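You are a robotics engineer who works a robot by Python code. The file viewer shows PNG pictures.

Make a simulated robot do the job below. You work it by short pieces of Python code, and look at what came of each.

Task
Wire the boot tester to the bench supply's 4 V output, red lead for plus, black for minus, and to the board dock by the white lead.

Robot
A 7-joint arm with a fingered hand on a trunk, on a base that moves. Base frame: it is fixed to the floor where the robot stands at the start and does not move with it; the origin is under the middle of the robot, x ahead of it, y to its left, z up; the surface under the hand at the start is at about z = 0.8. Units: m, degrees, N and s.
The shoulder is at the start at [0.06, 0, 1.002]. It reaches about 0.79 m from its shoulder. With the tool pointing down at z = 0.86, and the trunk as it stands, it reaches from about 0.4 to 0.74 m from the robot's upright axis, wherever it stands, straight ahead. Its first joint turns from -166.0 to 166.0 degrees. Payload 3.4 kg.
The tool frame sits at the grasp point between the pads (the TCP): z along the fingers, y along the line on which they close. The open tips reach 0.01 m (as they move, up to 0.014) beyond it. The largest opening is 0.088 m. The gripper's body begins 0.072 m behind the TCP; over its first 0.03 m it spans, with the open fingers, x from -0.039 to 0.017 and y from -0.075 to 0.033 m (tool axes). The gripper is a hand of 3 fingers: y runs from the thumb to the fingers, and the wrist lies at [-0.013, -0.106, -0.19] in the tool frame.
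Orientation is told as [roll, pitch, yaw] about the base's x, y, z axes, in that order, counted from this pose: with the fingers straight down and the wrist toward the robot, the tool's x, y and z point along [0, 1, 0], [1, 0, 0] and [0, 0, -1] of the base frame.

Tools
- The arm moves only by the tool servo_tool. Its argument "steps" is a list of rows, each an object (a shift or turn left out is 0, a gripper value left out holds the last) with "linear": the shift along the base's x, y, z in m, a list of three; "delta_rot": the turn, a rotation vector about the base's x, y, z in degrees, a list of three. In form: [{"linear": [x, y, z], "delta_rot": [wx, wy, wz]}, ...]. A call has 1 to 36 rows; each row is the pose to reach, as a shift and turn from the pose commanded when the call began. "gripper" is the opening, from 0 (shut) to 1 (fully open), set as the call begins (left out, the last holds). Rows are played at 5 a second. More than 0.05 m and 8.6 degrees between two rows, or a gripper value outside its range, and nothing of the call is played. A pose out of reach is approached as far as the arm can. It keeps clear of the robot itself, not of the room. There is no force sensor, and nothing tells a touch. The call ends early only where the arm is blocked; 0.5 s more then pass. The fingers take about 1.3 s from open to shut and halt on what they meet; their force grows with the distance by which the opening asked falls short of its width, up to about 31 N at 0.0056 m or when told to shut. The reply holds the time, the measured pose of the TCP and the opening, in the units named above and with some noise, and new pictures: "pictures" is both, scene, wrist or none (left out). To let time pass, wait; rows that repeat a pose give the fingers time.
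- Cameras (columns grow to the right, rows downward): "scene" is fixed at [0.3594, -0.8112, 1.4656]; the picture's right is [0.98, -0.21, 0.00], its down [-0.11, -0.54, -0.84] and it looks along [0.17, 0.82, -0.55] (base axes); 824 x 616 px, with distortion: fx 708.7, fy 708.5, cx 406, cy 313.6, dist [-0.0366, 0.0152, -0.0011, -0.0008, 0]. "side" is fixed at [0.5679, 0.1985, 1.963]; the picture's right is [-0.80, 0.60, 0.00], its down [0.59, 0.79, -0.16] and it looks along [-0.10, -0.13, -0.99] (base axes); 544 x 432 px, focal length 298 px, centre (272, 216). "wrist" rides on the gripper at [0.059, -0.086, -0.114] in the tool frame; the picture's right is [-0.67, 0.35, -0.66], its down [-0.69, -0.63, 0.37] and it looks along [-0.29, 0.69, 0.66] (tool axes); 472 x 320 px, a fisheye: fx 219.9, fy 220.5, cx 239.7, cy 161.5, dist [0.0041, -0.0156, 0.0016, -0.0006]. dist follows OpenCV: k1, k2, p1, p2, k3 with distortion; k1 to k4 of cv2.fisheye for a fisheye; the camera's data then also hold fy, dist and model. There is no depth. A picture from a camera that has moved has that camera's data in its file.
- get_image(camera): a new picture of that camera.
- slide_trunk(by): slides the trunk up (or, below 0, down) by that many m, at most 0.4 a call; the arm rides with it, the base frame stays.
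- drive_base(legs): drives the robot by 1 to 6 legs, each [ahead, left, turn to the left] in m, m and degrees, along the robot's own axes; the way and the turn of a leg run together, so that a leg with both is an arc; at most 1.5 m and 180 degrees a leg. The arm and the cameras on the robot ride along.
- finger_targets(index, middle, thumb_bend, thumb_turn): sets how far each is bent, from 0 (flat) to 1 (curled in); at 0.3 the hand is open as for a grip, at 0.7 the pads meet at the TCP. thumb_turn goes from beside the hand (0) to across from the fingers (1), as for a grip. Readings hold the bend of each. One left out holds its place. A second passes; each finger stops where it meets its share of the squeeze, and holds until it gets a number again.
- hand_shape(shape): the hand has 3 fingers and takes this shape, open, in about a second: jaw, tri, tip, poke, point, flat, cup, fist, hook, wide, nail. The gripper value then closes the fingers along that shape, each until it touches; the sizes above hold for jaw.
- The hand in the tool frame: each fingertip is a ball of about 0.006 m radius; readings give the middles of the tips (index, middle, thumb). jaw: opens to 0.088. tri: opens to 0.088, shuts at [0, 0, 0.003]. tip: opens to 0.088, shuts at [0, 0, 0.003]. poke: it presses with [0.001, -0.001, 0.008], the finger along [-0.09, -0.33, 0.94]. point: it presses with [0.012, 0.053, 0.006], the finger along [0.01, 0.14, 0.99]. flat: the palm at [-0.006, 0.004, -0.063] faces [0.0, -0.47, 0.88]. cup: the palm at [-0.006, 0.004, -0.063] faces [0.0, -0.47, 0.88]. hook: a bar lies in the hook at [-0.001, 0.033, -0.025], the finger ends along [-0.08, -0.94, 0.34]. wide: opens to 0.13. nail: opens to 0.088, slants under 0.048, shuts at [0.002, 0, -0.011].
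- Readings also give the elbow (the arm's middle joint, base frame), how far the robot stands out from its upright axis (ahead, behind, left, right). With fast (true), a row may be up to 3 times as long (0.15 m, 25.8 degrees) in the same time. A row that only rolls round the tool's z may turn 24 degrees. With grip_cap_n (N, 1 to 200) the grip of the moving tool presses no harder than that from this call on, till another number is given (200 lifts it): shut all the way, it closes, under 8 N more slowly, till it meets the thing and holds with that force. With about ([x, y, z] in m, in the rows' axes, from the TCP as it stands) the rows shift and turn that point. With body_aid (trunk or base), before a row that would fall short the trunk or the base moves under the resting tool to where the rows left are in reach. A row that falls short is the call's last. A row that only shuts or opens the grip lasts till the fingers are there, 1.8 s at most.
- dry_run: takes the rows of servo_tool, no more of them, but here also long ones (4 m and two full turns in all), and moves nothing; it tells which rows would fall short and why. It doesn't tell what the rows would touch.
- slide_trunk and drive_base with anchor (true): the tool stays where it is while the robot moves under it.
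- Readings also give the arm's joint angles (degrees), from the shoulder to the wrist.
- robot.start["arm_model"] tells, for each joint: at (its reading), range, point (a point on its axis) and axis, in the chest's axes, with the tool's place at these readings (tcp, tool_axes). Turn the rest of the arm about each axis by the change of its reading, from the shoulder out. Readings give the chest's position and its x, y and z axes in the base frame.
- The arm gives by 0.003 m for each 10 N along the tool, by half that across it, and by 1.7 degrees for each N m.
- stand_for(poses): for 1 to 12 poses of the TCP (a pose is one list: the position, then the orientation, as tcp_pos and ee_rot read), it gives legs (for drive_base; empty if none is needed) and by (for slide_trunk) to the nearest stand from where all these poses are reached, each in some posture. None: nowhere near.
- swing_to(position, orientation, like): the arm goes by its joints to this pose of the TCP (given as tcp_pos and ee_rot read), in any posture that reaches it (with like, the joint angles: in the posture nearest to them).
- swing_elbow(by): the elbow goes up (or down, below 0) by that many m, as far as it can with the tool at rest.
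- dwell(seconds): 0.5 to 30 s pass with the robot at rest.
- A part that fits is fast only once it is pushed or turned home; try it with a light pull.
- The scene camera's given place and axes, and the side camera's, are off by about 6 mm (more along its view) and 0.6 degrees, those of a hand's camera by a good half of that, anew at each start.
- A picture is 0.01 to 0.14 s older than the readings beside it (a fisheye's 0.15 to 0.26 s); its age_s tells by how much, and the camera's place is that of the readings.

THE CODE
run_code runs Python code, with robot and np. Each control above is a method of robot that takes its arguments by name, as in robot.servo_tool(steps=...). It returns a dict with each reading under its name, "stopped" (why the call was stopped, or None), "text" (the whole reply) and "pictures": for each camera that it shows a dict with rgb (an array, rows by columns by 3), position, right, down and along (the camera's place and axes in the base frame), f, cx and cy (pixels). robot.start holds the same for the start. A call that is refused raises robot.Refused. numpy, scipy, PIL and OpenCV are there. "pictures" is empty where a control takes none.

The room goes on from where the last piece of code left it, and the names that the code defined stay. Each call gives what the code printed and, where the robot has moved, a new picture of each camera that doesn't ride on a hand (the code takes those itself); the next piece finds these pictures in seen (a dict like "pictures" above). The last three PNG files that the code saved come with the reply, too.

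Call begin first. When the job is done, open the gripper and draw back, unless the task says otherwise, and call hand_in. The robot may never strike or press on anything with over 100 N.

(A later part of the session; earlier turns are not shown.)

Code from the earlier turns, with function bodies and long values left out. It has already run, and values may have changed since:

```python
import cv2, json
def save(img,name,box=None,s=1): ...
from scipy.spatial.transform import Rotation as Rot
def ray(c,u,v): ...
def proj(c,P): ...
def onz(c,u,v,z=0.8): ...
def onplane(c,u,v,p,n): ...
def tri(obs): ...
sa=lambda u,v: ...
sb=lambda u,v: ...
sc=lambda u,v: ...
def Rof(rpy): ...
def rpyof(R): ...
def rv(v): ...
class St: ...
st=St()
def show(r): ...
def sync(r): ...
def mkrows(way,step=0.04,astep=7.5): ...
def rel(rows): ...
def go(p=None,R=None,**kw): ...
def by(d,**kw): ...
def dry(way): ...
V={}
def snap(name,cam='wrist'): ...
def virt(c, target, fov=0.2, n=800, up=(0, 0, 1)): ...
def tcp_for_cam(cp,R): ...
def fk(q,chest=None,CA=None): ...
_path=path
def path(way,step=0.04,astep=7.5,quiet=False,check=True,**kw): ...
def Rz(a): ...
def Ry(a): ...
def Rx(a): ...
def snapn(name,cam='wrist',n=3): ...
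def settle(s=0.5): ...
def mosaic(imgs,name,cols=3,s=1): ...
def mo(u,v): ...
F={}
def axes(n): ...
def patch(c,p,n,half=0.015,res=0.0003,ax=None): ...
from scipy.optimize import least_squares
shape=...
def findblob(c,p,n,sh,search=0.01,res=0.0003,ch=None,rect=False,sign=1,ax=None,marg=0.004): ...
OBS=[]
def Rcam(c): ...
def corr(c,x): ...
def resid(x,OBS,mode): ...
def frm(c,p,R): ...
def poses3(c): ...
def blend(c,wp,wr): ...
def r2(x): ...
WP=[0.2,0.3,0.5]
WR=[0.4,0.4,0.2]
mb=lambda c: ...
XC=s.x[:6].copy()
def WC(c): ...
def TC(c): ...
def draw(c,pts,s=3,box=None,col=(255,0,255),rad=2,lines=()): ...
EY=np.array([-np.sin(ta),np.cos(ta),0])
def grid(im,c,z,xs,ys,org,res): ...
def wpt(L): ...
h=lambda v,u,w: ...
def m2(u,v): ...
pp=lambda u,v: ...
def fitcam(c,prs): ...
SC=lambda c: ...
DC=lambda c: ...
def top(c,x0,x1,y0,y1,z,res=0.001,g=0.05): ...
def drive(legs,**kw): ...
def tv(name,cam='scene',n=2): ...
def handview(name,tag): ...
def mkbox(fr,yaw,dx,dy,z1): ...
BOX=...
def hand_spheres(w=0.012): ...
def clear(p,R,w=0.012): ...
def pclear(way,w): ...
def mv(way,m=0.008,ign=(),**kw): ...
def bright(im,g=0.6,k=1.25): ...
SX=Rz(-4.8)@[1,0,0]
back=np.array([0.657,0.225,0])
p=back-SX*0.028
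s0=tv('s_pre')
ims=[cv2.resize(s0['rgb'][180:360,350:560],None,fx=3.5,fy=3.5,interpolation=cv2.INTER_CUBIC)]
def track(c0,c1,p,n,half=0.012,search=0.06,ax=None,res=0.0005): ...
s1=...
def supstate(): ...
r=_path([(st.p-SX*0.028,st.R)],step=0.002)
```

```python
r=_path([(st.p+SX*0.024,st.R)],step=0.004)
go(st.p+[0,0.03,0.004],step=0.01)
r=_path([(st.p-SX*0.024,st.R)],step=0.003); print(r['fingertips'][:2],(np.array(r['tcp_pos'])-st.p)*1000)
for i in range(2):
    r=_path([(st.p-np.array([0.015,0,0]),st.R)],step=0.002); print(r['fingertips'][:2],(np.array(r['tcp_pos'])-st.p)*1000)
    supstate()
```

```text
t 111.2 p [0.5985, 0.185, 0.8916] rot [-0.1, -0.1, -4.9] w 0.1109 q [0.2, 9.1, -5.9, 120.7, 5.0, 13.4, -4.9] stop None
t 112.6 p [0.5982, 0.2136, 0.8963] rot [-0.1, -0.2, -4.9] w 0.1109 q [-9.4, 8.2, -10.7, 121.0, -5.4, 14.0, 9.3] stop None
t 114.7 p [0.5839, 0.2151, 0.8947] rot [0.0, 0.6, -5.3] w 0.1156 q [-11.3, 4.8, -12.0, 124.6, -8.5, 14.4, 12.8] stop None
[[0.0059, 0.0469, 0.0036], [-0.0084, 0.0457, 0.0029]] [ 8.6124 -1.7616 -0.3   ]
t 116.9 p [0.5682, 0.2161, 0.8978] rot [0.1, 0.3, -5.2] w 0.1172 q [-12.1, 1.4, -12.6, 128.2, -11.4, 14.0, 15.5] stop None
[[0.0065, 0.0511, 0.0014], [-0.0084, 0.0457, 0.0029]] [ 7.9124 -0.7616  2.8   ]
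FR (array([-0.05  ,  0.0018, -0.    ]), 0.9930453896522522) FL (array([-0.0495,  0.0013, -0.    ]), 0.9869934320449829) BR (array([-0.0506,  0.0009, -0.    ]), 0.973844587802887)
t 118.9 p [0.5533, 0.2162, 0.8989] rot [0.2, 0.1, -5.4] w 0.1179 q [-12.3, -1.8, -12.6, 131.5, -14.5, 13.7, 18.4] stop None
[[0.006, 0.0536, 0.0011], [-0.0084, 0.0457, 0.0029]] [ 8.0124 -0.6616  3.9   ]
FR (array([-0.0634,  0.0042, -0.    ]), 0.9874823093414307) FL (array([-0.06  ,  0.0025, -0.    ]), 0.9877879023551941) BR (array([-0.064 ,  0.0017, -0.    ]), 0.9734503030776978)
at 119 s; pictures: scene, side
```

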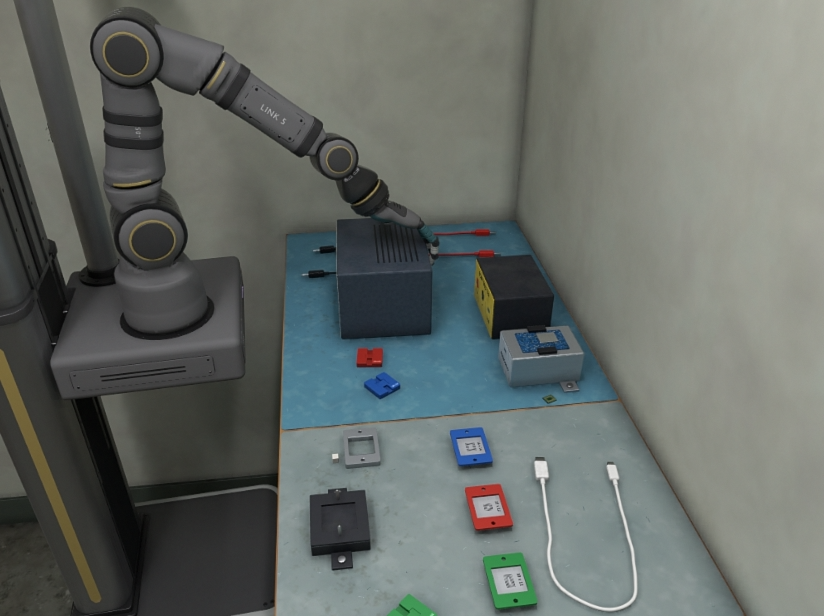

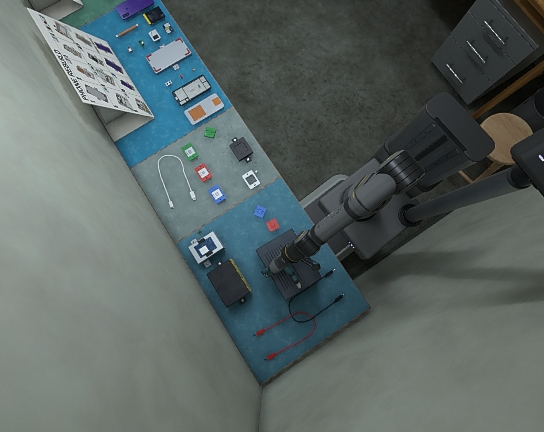

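```python
r=_path([(st.p-np.array([0.008,0,0]),st.R)],step=0.002)
r=_path([(st.p+SX*0.028,st.R)],step=0.004)
supstate()
go(st.p+[0,0,0.11])
r=robot.hand_shape(shape='jaw'); st.r=r
r=robot.servo_tool(steps=[{}],gripper=0.3); st.r=r; print(r['gripper_width'],r['fingertips'])
BOX['supply']=mkbox([0.499-0.072,0.138+0.005],-6,0.15,0.2,0.923)
views=[([0.69,0.10,0.95],[0,0,20]),([0.70,0.13,0.95],[0,0,-15]),([0.64,0.04,0.90],[0,0,45]),([0.625,0.06,0.88],[0,0,20])]
for i,(p,R) in enumerate(views):
    try:
        if i==0: mv([([0.68,0.12,1.0],R)])
        mv([(p,R)]); settle(); snapn('t%d'%i)
    except RuntimeError as e: print(i,e)
ks=[k for k in ['t0','t1','t2','t3'] if k in V]
mosaic([V[k]['rgb'] for k in ks],'a.png',2,1.5)
mosaic([bright(patch(WC(k),F['tusb']['p']+EY*0.042,'x',(0.08,0.045),0.0003)) for k in ks],'b.png',2)
```

```text
t 120.3 p [0.5478, 0.2157, 0.8991] rot [0.2, -0.1, -5.5] w 0.1181 q [-12.1, -3.4, -12.3, 133.3, -16.4, 13.4, 20.1] stop None
t 122.3 p [0.5645, 0.2144, 0.8954] rot [-0.1, -0.1, -4.9] w 0.1108 q [-11.9, 1.6, -12.8, 128.8, -10.7, 12.8, 14.1] stop None
FR (array([-0.0713,  0.0057,  0.    ]), 0.98870450258255) FL (array([-0.0659,  0.0034, -0.    ]), 0.9881269335746765) BR (array([-0.0716,  0.0012, -0.    ]), 0.9758119583129883)
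t 123.4 p [0.5625, 0.2151, 1.004] rot [-0.1, -0.1, -4.8] w 0.1104 q [-12.2, -8.9, -11.8, 117.8, -8.9, 34.2, 10.8] stop None
0.0242 [[0.0049, 0.0157, 0.004], [-0.0088, 0.0177, 0.0029], [-0.0002, -0.0146, 0.0021]]
t 127.3 p [0.6794, 0.119, 1.0003] rot [0.0, 0.2, 20.1] w 0.025 q [4.0, 25.7, -20.3, 77.9, 39.9, 54.0, -57.1] stop None
t 128.3 p [0.6902, 0.0996, 0.9502] rot [0.0, 0.1, 20.1] w 0.025 q [6.6, 31.8, -19.9, 78.5, 45.8, 50.1, -64.6] stop None
t 130.4 p [0.6996, 0.1289, 0.9507] rot [0.3, 0.2, -14.9] w 0.025 q [-19.9, 29.7, -39.3, 87.0, 27.4, 33.9, -12.1] stop None
t 133.1 p [0.6385, 0.0391, 0.9007] rot [-0.3, -0.1, 45.0] w 0.025 q [23.9, 39.3, -12.5, 75.0, 49.2, 66.5, -98.6] stop None
t 134.9 p [0.6249, 0.0589, 0.8798] rot [0.1, 0.0, 19.9] w 0.025 q [17.2, 27.6, -14.4, 97.9, 54.7, 42.1, -86.0] stop None
at 135 s; pictures: scene, side, a.png, b.png
```

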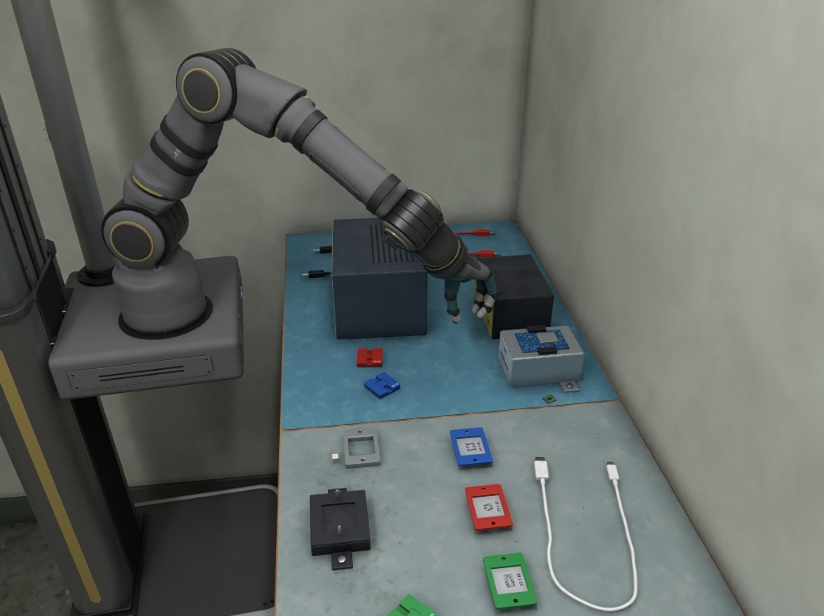

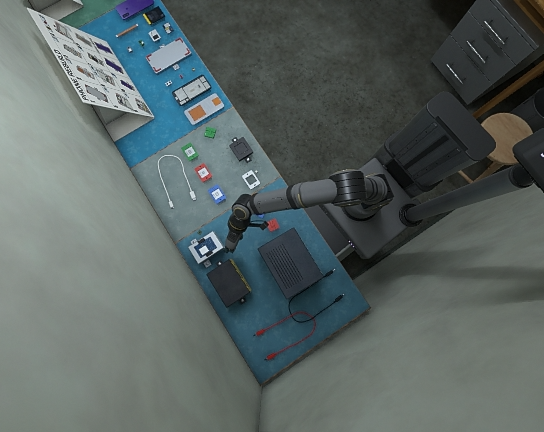

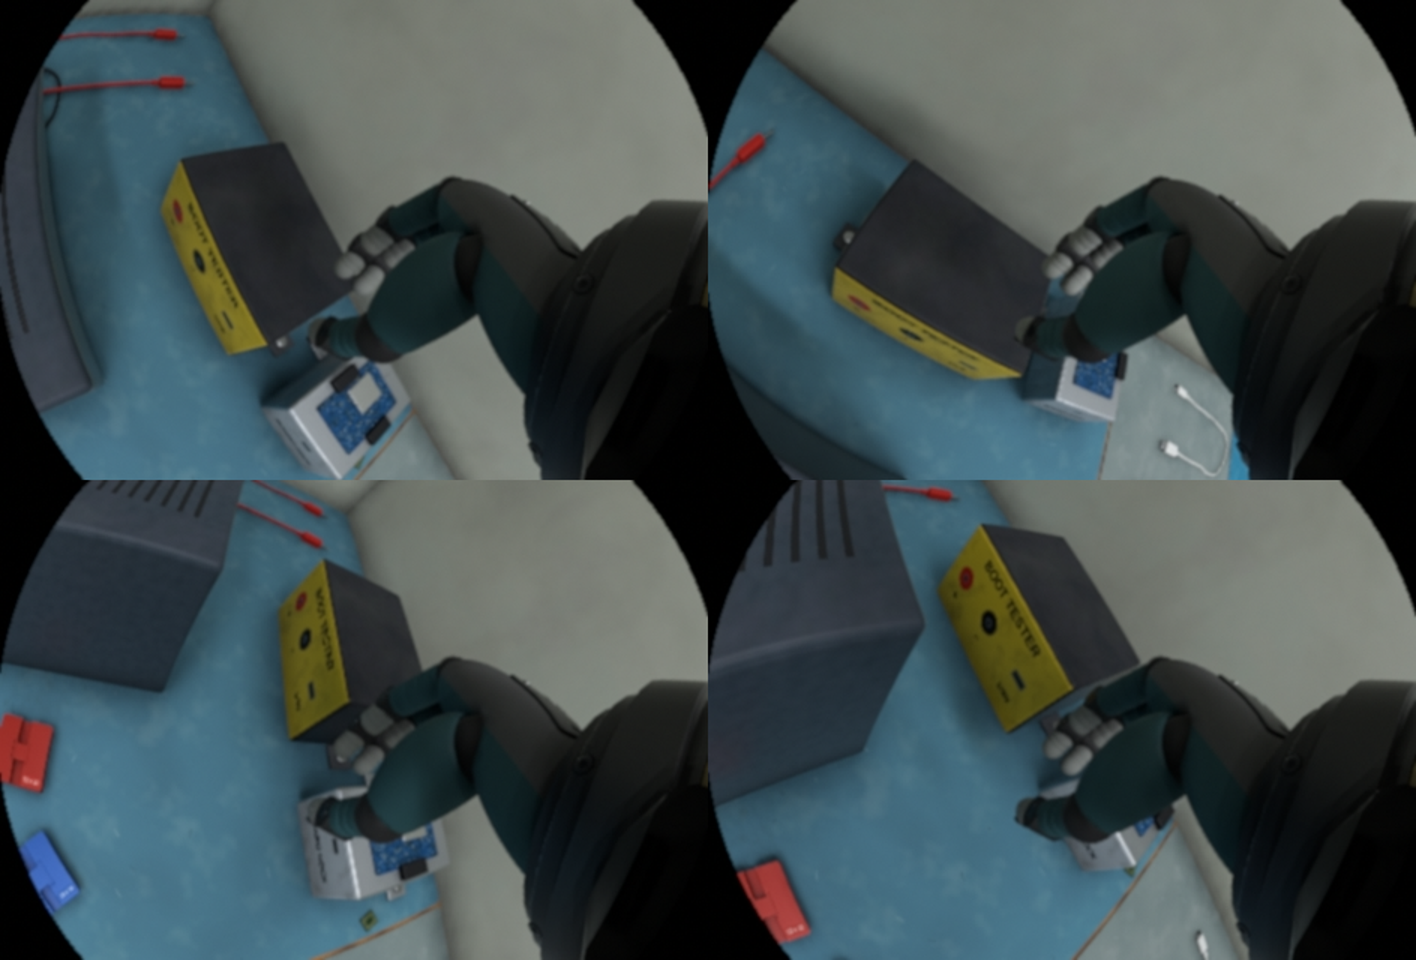

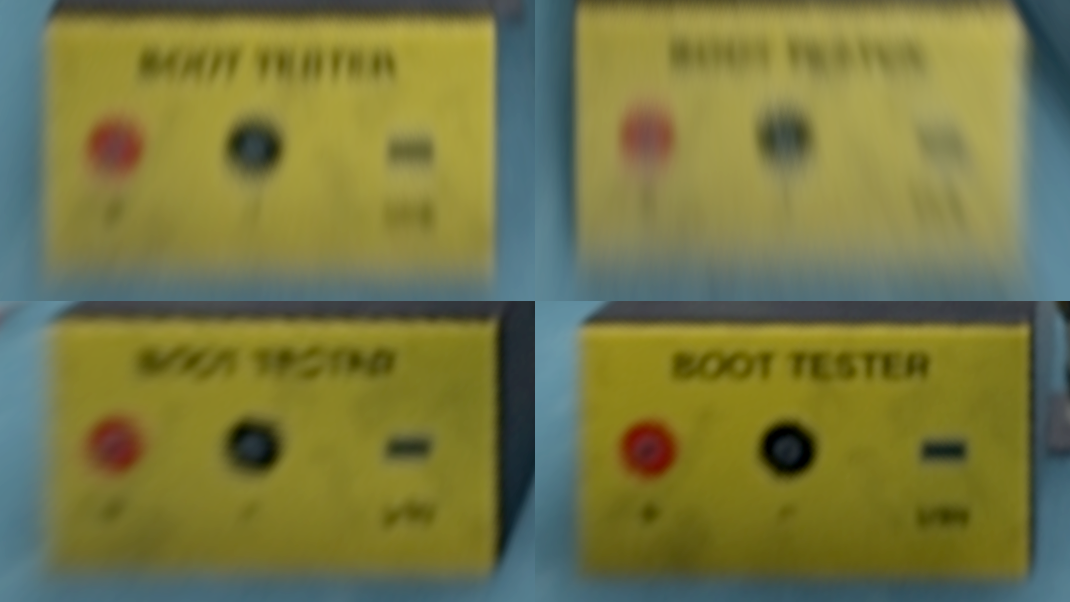

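```python
views=[([0.635,0.03,0.855],[0,-10,0]),([0.63,-0.04,0.86],[0,-15,0]),([0.63,-0.07,0.87],[0,-15,25]),([0.63,0.03,0.88],[0,-5,-30]),([0.64,0.07,0.90],[0,0,-60]),([0.645,0.13,0.93],[0,0,-70])]
for i,(p,R) in enumerate(views):
    try:
        mv([(p,R)],m=0.012); settle(); snapn('t%d'%(i+4))
    except RuntimeError as e: print(i,e)
ks=[k for k in ['t%d'%i for i in range(4,10)] if k in V]
mosaic([V[k]['rgb'] for k in ks],'a.png',3,1)
mosaic([bright(patch(WC(k),F['tusb']['p']+EY*0.0,'x',(0.16,0.045),0.0004)) for k in ks],'b.png',2)
```

```text
0 CLEAR {'dock': -0.0015}
1 CLEAR {'dock': 0.0027}
2 CLEAR {'dock': 0.0109}
t 137.3 p [0.6292, 0.0289, 0.879] rot [0.1, -5.3, -30.0] w 0.025 q [-14.5, 25.9, -40.9, 109.6, 44.7, 11.2, -27.8] stop None
t 139.4 p [0.6395, 0.0703, 0.9] rot [0.1, -0.1, -60.0] w 0.025 q [-44.8, 53.3, -76.8, 97.1, 38.0, 40.5, 26.2] stop None
t 140.9 p [0.6444, 0.1298, 0.9289] rot [0.1, -0.2, -70.0] w 0.025 q [-52.8, 60.6, -85.0, 90.0, 35.7, 56.6, 44.2] stop None
at 141 s; pictures: scene, side, a.png, b.png
```

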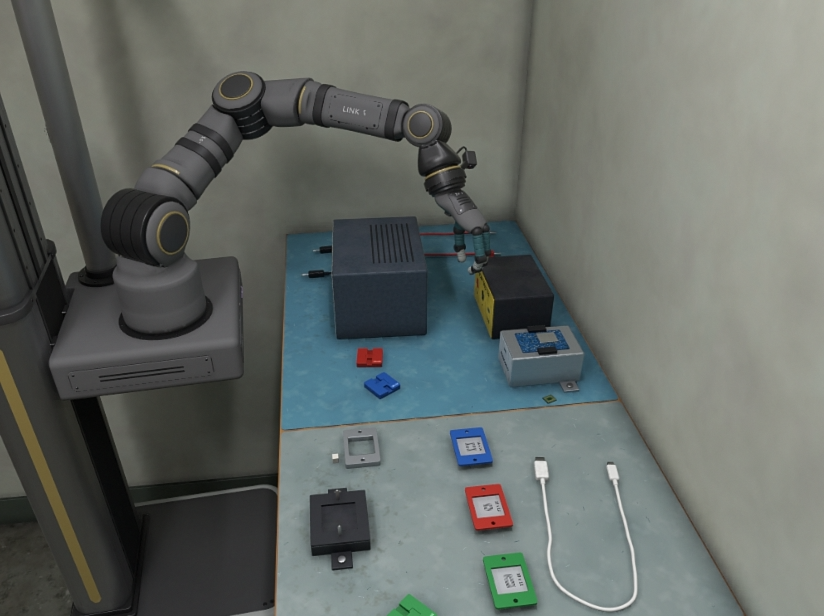

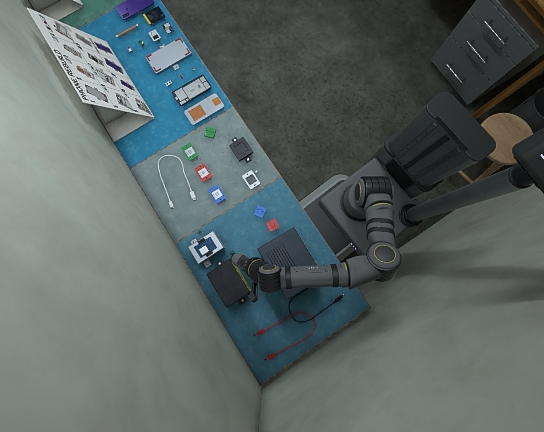

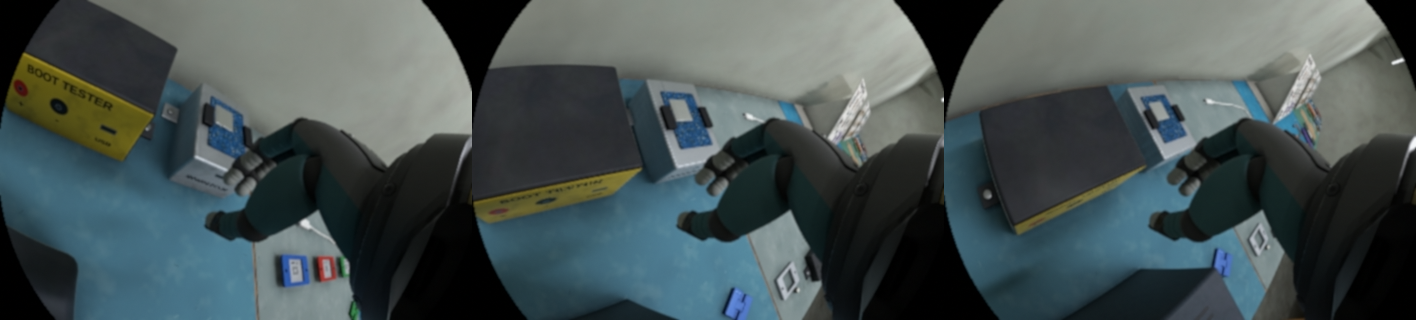

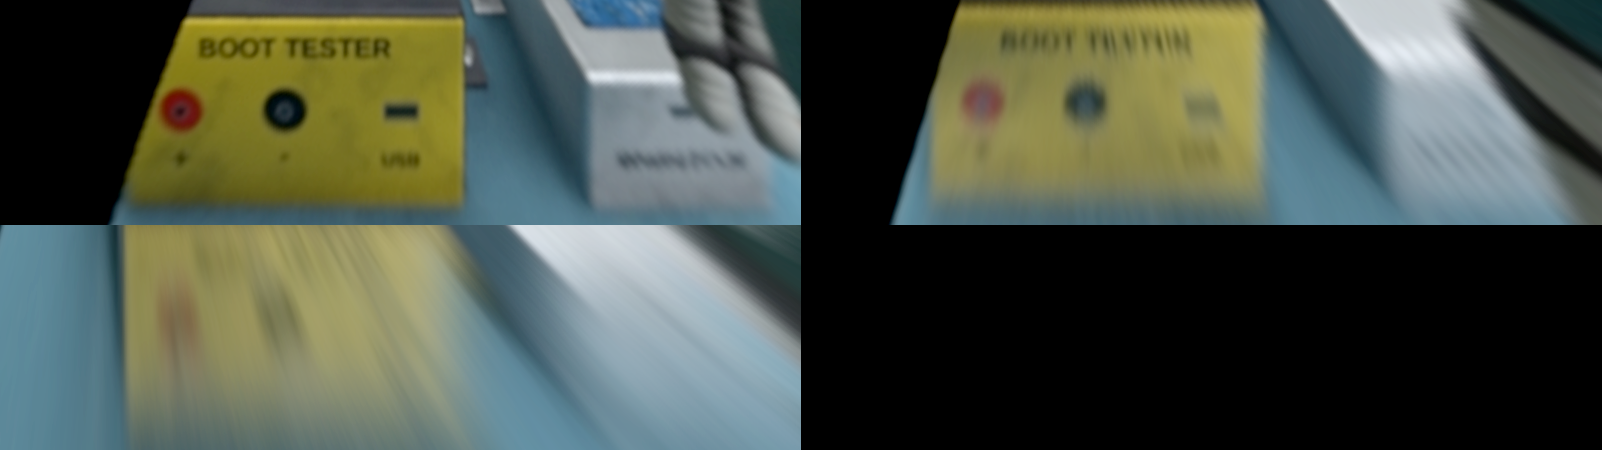

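```python
print(st.r['elbow'])
mv([([0.62,0.02,0.93],[0,0,-30])]); print(st.r['elbow'])
views=[([0.615,-0.04,0.85],[0,-10,-25]),([0.61,-0.08,0.86],[0,-20,0]),([0.61,-0.07,0.86],[0,-15,30])]
for i,(p,R) in enumerate(views):
    try:
        mv([(p,R)],m=0.012); settle(); snapn('t%d'%(i+10)); print(st.r['elbow'])
    except RuntimeError as e: print(i,e)
F['tr']=dict(p=F['tusb']['p']+EY*0.089,n='x');F['tk']=dict(p=F['tusb']['p']+EY*0.047,n='x')
shape['tr']=shape['tk']=(.0085,.0085)
ks=[k for k in ['t%d'%i for i in range(13)] if k in V]; print(ks)
ims=[]
for f in ['tr','tk','tusb','dock','chip']:
    for k in ks:
        im=bright(patch(WC(k),F[f]['p'],F[f]['n'],0.015,0.0002)); im[75,:8]=255; im[:8,75]=255; ims.append(im)
mosaic(ims,'a.png',len(ks))
```

```text
[0.3212, 0.3754, 1.1249]
t 143.3 p [0.6195, 0.0194, 0.9294] rot [0.0, -0.1, -30.0] w 0.025 q [-25.6, 27.4, -59.2, 102.8, 40.8, 29.1, -22.6] stop None
[0.295, 0.2454, 1.2243]
t 144.7 p [0.613, -0.0405, 0.8503] rot [0.0, -10.1, -25.1] w 0.025 q [15.9, 27.9, -19.6, 109.7, 108.2, 12.6, -107.3] stop None
[0.299, 0.1611, 1.2172]
t 146.5 p [0.6091, -0.0814, 0.8601] rot [-0.1, -19.8, 0.1] w 0.025 q [28.9, 36.5, -22.4, 100.2, 99.5, 46.9, -120.6] stop None
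[0.3105, 0.1146, 1.189]
t 148.6 p [0.6092, -0.0724, 0.8595] rot [-0.1, -15.0, 30.1] w 0.025 q [34.0, 49.2, -23.0, 75.6, 76.3, 71.5, -115.2] stop None
[0.3322, 0.0808, 1.1472]
['t0', 't1', 't2', 't3', 't7', 't8', 't9', 't10', 't11', 't12']
at 149 s; pictures: scene, side, a.png
```

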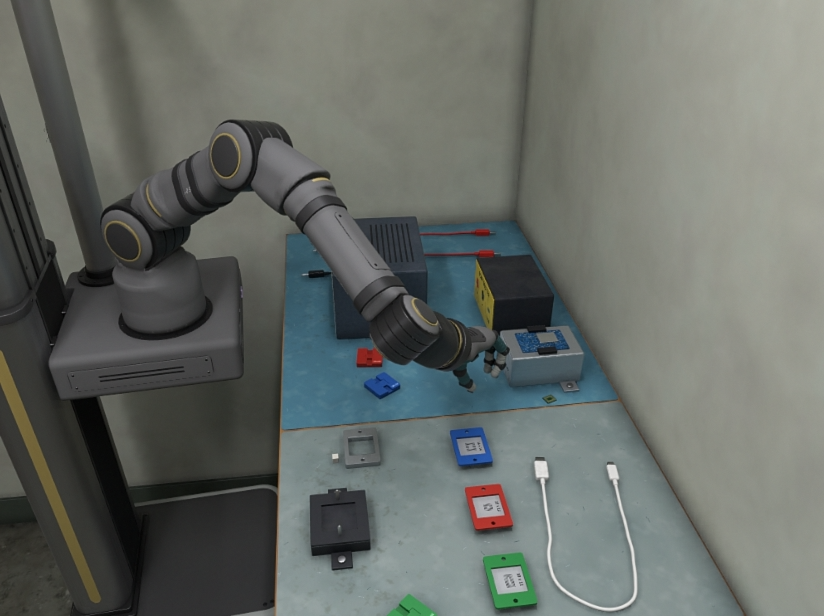

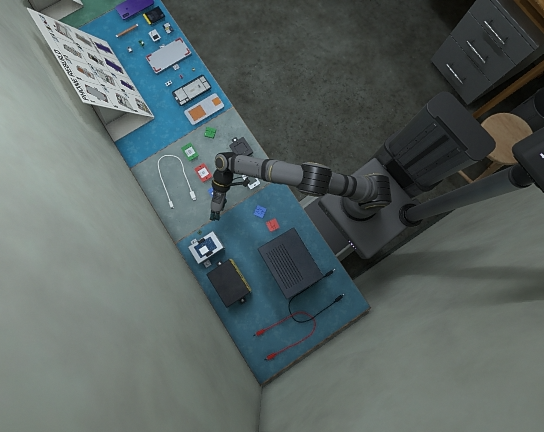

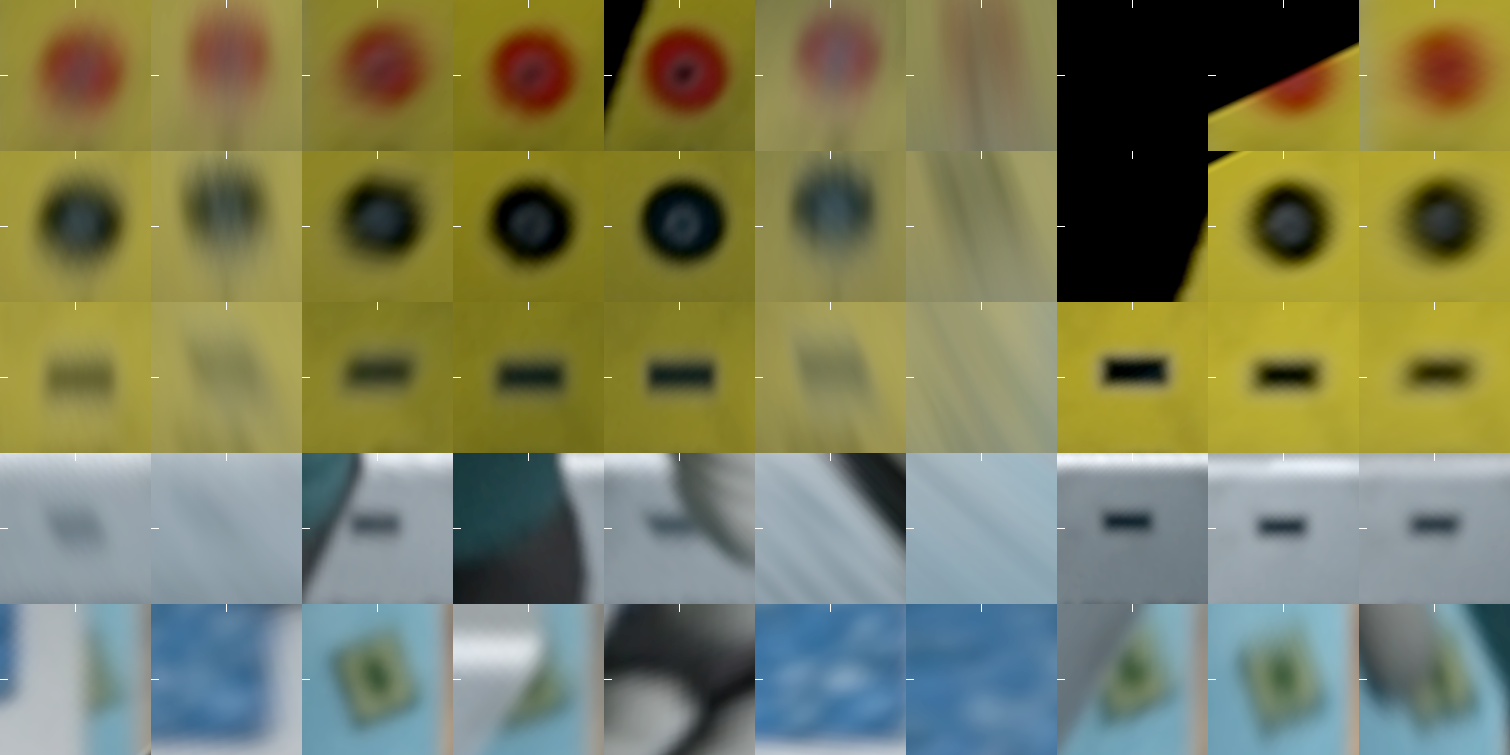

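```python
valid2=dict(tr='t0 t1 t2 t3 t7 t8 t12',tk='t0 t1 t2 t3 t7 t8 t11 t12',tusb='t0 t2 t3 t7 t8 t10 t11 t12',dock='t0 t2 t10 t11 t12',chip='t2 t11')
OBS2=[o for o in OBS if o[1] not in('v1','v2')]
for k,s_ in valid2.items():
    for v in s_.split():
        uv,sc_,P=findblob(WC(v),F[k]['p'],F[k]['n'],shape[k],search=0.006,rect=k in('dock','tusb'),marg=0.003)
        OBS2.append((k,v,uv,sc_))
print([(k,v,round(s,2)) for k,v,uv,s in OBS2 if s<0.85])
def BA(O,fitX=True):
    ks=sorted(set(o[0] for o in O)); vs=sorted(set(o[1] for o in O)); nk=len(ks)
    B={v:blend(V[v],WP,WR) for v in vs}
    def f(x):
        X=x[:6]; P=x[6:6+3*nk].reshape(-1,3); Dv=x[6+3*nk:].reshape(-1,6)
        C={v:corr(frm(V[v],B[v][0]+d[:3],Rot.from_rotvec(d[3:]).as_matrix()@B[v][1]),X) for v,d in zip(vs,Dv)}
        return np.r_[np.concatenate([proj(C[v],P[ks.index(k)])[0]-uv for k,v,uv,s in O])/0.15,(Dv/np.r_[[.0004]*3,[.001]*3]).ravel(),(X-XC)/(0.01 if fitX else 1e-6)]
    x0=np.r_[XC,np.concatenate([F[k]['p'] for k in ks]),np.zeros(6*len(vs))]
    s=least_squares(f,x0,x_scale=0.001,loss='soft_l1',f_scale=2)
    sd=np.sqrt(np.diag(np.linalg.inv(s.jac.T@s.jac)))
    print('rms px',np.sqrt(np.mean(s.fun[:2*len(O)]**2))*0.15,'X',s.x[:6],sd[:6])
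    Dv=s.x[6+3*nk:].reshape(-1,6); print('pose rms',Dv.std(0)*1000)
    for i,k in enumerate(ks): print(k,s.x[6+3*i:9+3*i],(sd[6+3*i:9+3*i]*1000).round(2))
    return s.x[:6],{k:s.x[6+3*i:9+3*i] for i,k in enumerate(ks)},dict(zip(vs,Dv))
X2,P2,DV=BA(OBS2)
d=P2['tr']-P2['tusb']; print(np.degrees(np.arctan2(-d[0],d[1])),np.linalg.norm(P2['tr']-P2['tk']),np.linalg.norm(P2['tusb']-P2['tk']))
print({k:(v[:3]*1000).round(1).tolist() for k,v in DV.items()})
```

```text
[('chip', 'k5', 0.84), ('tusb', 't8', 0.8), ('dock', 't0', 0.82), ('dock', 't2', 0.81), ('chip', 't2', 0.85), ('chip', 't11', 0.82)]
rms px 0.08610176367707342 X [ 0.0053  0.0011 -0.0048 -0.0029 -0.0037  0.0048] [0.0005 0.0004 0.0005 0.0011 0.0011 0.001 ]
pose rms [0.3479 0.2012 0.334  0.5152 0.1885 0.514 ]
bh1 [ 0.576  -0.1251  0.8127] [0.27 0.25 0.71]
chip [ 0.7169 -0.0702  0.802 ] [0.48 0.27 0.71]
dock [0.6701 0.004  0.8426] [0.27 0.23 0.63]
fh1 [ 0.4333 -0.0917  0.809 ] [0.32 0.27 0.86]
fh2 [ 0.4293 -0.1457  0.8085] [0.36 0.38 0.93]
s12k [0.5104 0.2651 0.8421] [0.71 0.75 1.1 ]
s12r [0.5145 0.3072 0.8418] [1.12 1.15 1.47]
s4k [0.5007 0.1635 0.8422] [0.62 0.41 1.07]
s4r [0.5047 0.2054 0.8424] [0.64 0.53 1.06]
tk [0.6815 0.1639 0.8428] [0.29 0.31 0.68]
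tr [0.6845 0.2057 0.8424] [0.33 0.36 0.71]
tusb [0.6779 0.1171 0.8428] [0.26 0.28 0.65]
-4.271035400347533 0.04196094535633014 0.046895795450020955
{'k0': [-0.3, -0.3, -0.2], 'k1': [0.5, 0.1, 0.2], 'k10': [-0.6, -0.1, 0.8], 'k11': [0.6, 0.1, -0.0], 'k2': [-0.1, 0.2, -0.8], 'k3': [0.3, -0.0, 0.1], 'k4': [-0.1, 0.1, -0.1], 'k5': [0.5, 0.5, -0.1], 'k6': [0.2, -0.3, 0.0], 'k7': [0.3, 0.2, 0.2], 'k8': [0.1, -0.1, 0.0], 'k9': [0.1, 0.1, -0.2], 't0': [0.2, 0.3, 0.3], 't1': [-0.1, -0.2, 0.0], 't10': [-0.7, -0.4, -0.3], 't11': [-0.3, -0.2, 0.1], 't12': [-0.4, -0.0, -0.3], 't2': [-0.2, -0.1, -0.4], 't3': [0.2, 0.1, -0.1], 't7': [-0.3, -0.0, 0.7], 't8': [0.1, 0.1, 0.1]}
at 149 s; pictures: none, as the robot has not moved
```

```python
XC=X2.copy()
for k in P2: F[k]['p']=P2[k].copy()
TX=Rz(-4.2)@[1,0,0];TY=Rz(-4.2)@[0,1,0]
mv([([0.60,-0.03,1.0],[0,0,10]),([0.62,0.15,1.05],[0,0,10])])
s=tv('s2');d=tv('d2','side')
save(s['rgb'],'a.png',(30,230,330,430),3)
for z in [0.76,0.78,0.83,0.85]: print(z,onz(s,243,345,z),onz(s,238,259,z),onz(s,243,375,z))
ims=[bright(top(WC(k),0.71,0.80,0.34,0.40,0.8055,0.0002,0.01)) for k in ['t0','t1','h2w']]+[top(s,0.71,0.80,0.34,0.40,0.8055,0.0002,0.01)]
mosaic(ims,'b.png',4)
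print(robot.stand_for(poses=[[0.755,0.37,0.806,0,0,80],[0.77,0.46,0.806,0,0,80]])['text'])
```

```text
t 151.4 p [0.619, 0.149, 1.0498] rot [0.0, 0.0, 9.9] w 0.025 q [-14.2, 6.6, -31.8, 93.7, 25.2, 49.1, -37.2] stop None
0.76 [0.2723 0.2154 0.76  ] [0.2642 0.533  0.76  ] [0.2716 0.1298 0.76  ]
0.78 [0.2746 0.1864 0.78  ] [0.2667 0.4951 0.78  ] [0.2739 0.1032 0.78  ]
0.83 [0.2803 0.114  0.83  ] [0.273  0.4003 0.83  ] [0.2797 0.0368 0.83  ]
0.85 [0.2826 0.085  0.85  ] [0.2755 0.3624 0.85  ] [0.282  0.0102 0.85  ]
legs: [[0.225, 0.0, 0.0]]
by: -0.2
at 151 s; pictures: scene, side, a.png, b.png
```

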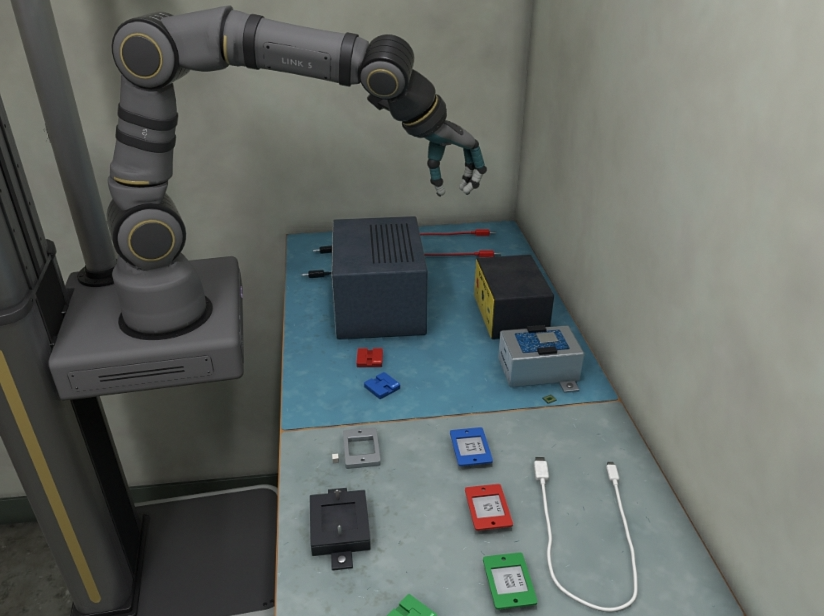

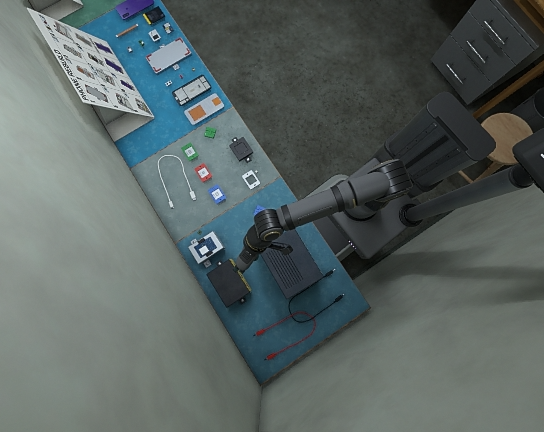

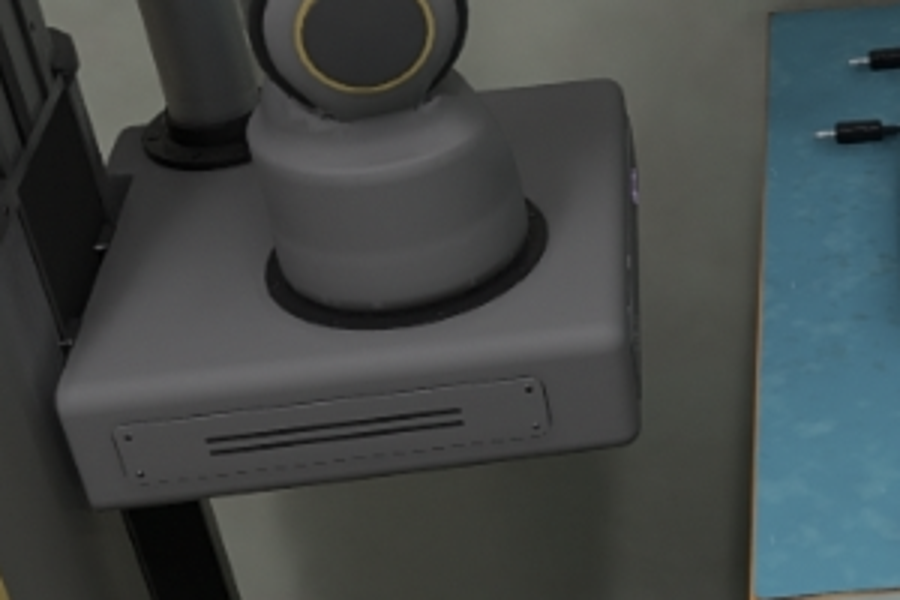

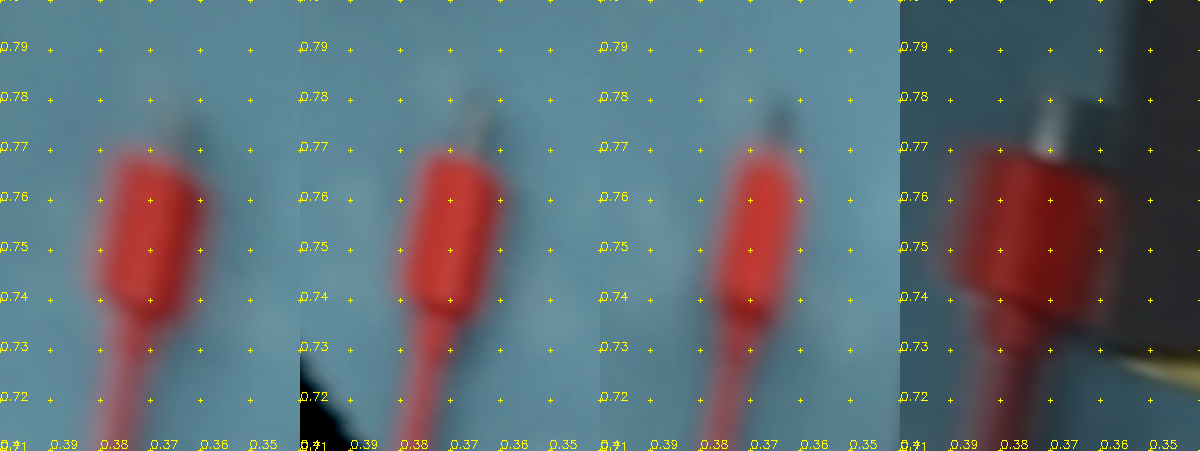

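```python
r=drive([[0.038,0,-4]])
r=robot.hand_shape(shape='tri'); r=robot.servo_tool(steps=[{}],gripper=0.4); st.r=r; print(r['gripper_width'],r['fingertips'])
mv([([0.66,0.33,1.0],[0,0,50]),([0.725,0.365,0.90],[0,0,70])]); settle(); snapn('r1a'); print(st.r['elbow'])
mv([([0.753,0.3695,0.84],[0,0,79.5])]); settle(); snapn('r1b'); print(st.r['elbow'])
ims=[bright(top(WC(k),0.71,0.80,0.34,0.40,0.8055,0.0002,0.01)) for k in ['r1a','r1b']]
mosaic(ims,'b.png',2); mosaic([V['r1a']['rgb'],V['r1b']['rgb']],'a.png',2,1.6)
```

```text
None [0.137, 0.2134, -3.9] [0.1363, 0.2118, 1.0024] [0.9979, -0.0642, 0.0001] [0.652, 0.1118, 1.0488] [0.1, 0.0, 5.9]
0.0322 [[0.0071, 0.0218, 0.0035], [-0.0074, 0.0229, 0.0026], [0.0002, -0.023, 0.002]]
t 158.6 p [0.7248, 0.365, 0.8997] rot [0.2, 0.0, 69.8] w 0.0336 q [-14.1, 43.7, -7.4, 66.8, 45.1, 60.2, -83.9] stop None
[0.3955, 0.2406, 1.1642]
t 160.7 p [0.7524, 0.3687, 0.8422] rot [0.3, 0.2, 79.6] w 0.0336 q [-11.3, 62.6, -4.9, 44.6, 43.3, 68.0, -88.8] stop None
[0.4403, 0.2383, 1.0902]
at 161 s; pictures: scene, side, b.png, a.png
```

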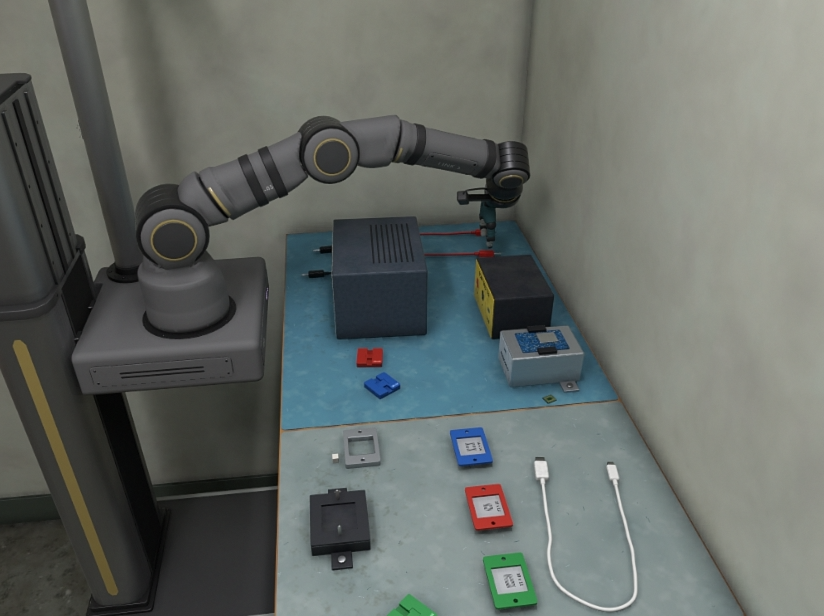

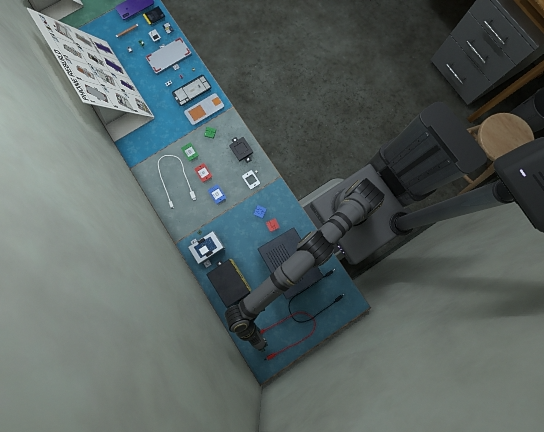

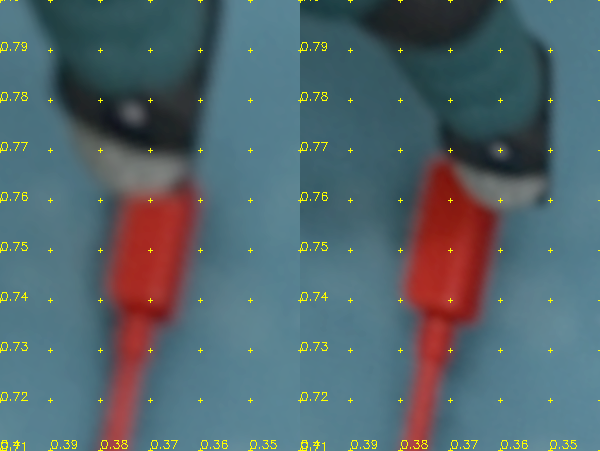

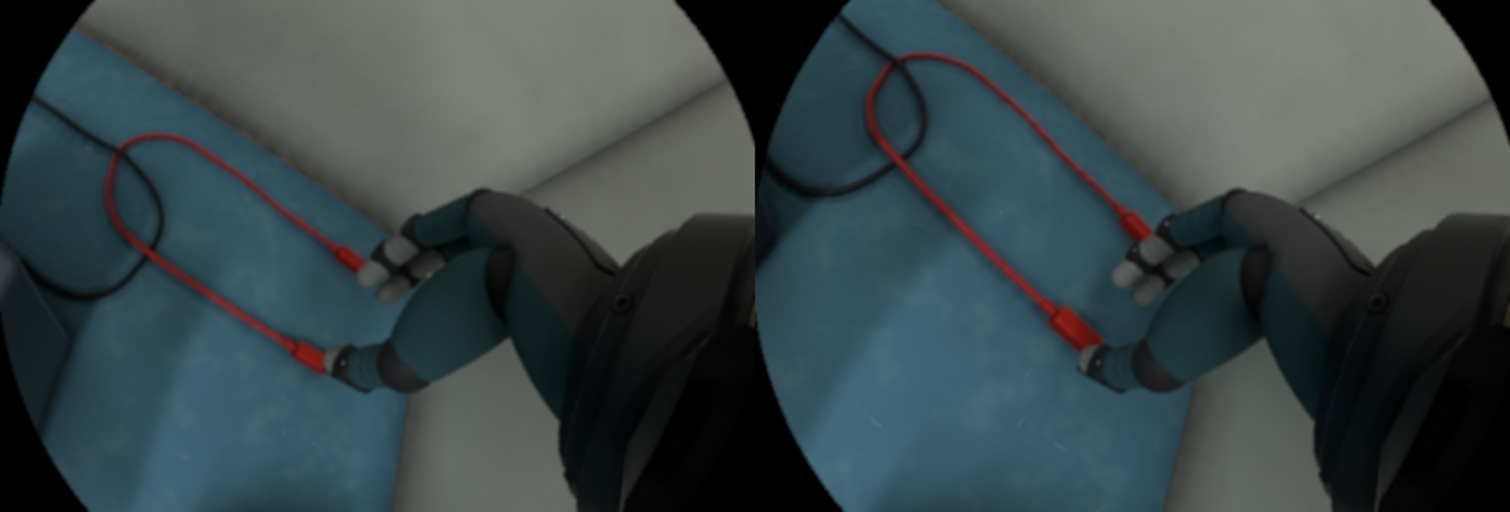

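```python
def grip(g,cap=None):
    kw={} if cap is None else dict(grip_cap_n=cap)
    r=robot.servo_tool(steps=[{}],gripper=g,**kw); st.r=r; settle(); r=st.r
    print('w',r['gripper_width'],r['fingertips'],r['bend'],'dp',((np.array(r['tcp_pos'])-st.p)*1000).round(1)); return r
def wz(c,s=4,box=(150,130,290,270)): return cv2.resize(np.asarray(c['rgb'])[box[1]:box[3],box[0]:box[2]],None,fx=s,fy=s,interpolation=cv2.INTER_CUBIC)
def sz(c,p,s=6,h=45):
    u,v=proj(c,p)[0].round().astype(int); return cv2.resize(np.asarray(c['rgb'])[max(v-h,0):v+h,max(u-h,0):u+h],None,fx=s,fy=s,interpolation=cv2.INTER_CUBIC)
go([0.753,0.370,0.8105],[0,0,80.5],step=0.008); settle(); a=snapn('r1c')
grip(0.0,15); b=snapn('r1d')
s=tv('s3')
mosaic([bright(wz(a)),bright(wz(b)),sz(s,st.p)],'a.png',3)
```

```text
t 162.5 p [0.7528, 0.3688, 0.8118] rot [-0.2, -0.1, 80.4] w 0.0336 q [-10.8, 65.5, -3.8, 44.9, 43.7, 65.4, -91.9] stop None
w 0.0048 [[0.006, 0.0057, 0.0045], [-0.0062, 0.0069, 0.0025], [0.0002, -0.0124, 0.0016]] [0.68, 0.7, 0.64, 1.0] dp [-0.4 -1.3  1.2]
at 165 s; pictures: scene, side, a.png
```

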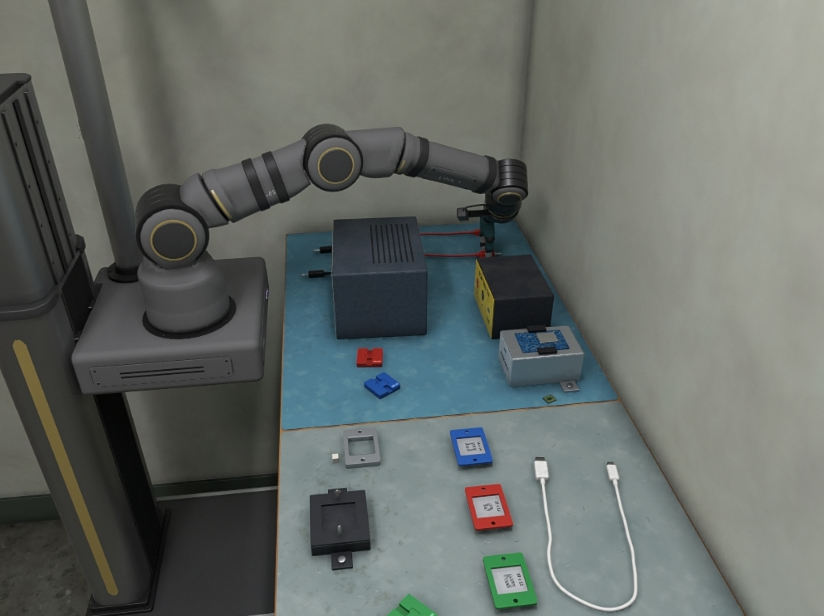

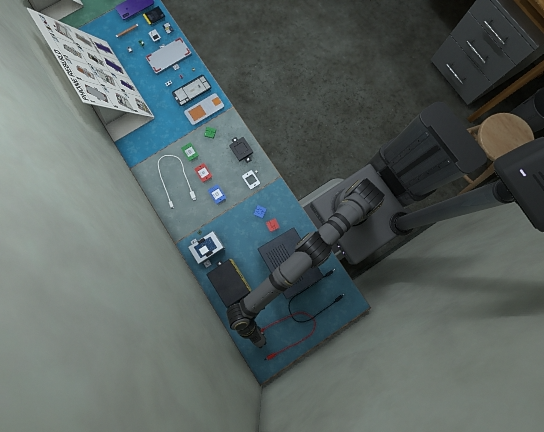

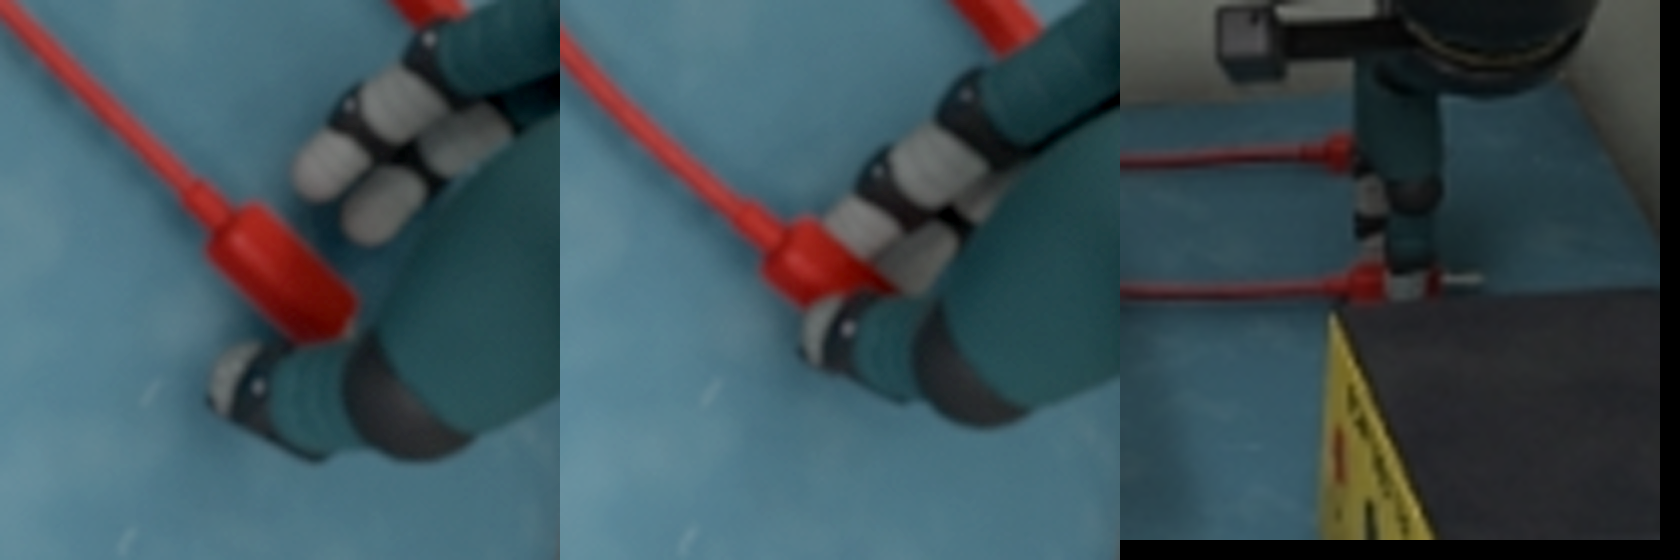

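```python
def over(name,x0=0.35,x1=0.85,y0=0.05,y1=0.55,z=0.805):
    d=tv(name,'side',4); return top(d,x0,x1,y0,y1,z,0.0007)
go(st.p+[0,0,0.035],step=0.008); settle(); a=snapn('r1e'); print(st.r['fingertips'])
mv([([0.69,0.315,0.84],[0,0,84])],step=0.015); settle(); b=snapn('r1f'); print(st.r['fingertips'])
s=tv('s3')
mosaic([bright(wz(a)),bright(wz(b)),sz(s,st.p)],'a.png',3)
save(b['rgb'],'b.png',None,2)
```

```text
t 166.6 p [0.7536, 0.3696, 0.8466] rot [-0.2, 0.0, 80.3] w 0.0042 q [-12.2, 62.2, -7.1, 44.2, 45.4, 69.2, -89.7] stop None
[[0.0065, 0.0048, 0.0043], [-0.0062, 0.0069, 0.0025], [0.0002, -0.0124, 0.0016]]
t 168.8 p [0.6904, 0.3147, 0.8419] rot [0.0, -0.3, 83.9] w 0.0043 q [-6.8, 45.7, -5.1, 74.4, 46.3, 64.6, -106.7] stop None
[[0.0075, 0.006, 0.0041], [-0.0076, 0.0057, 0.0031], [0.0012, -0.0131, 0.0024]]
at 169 s; pictures: scene, side, a.png, b.png
```

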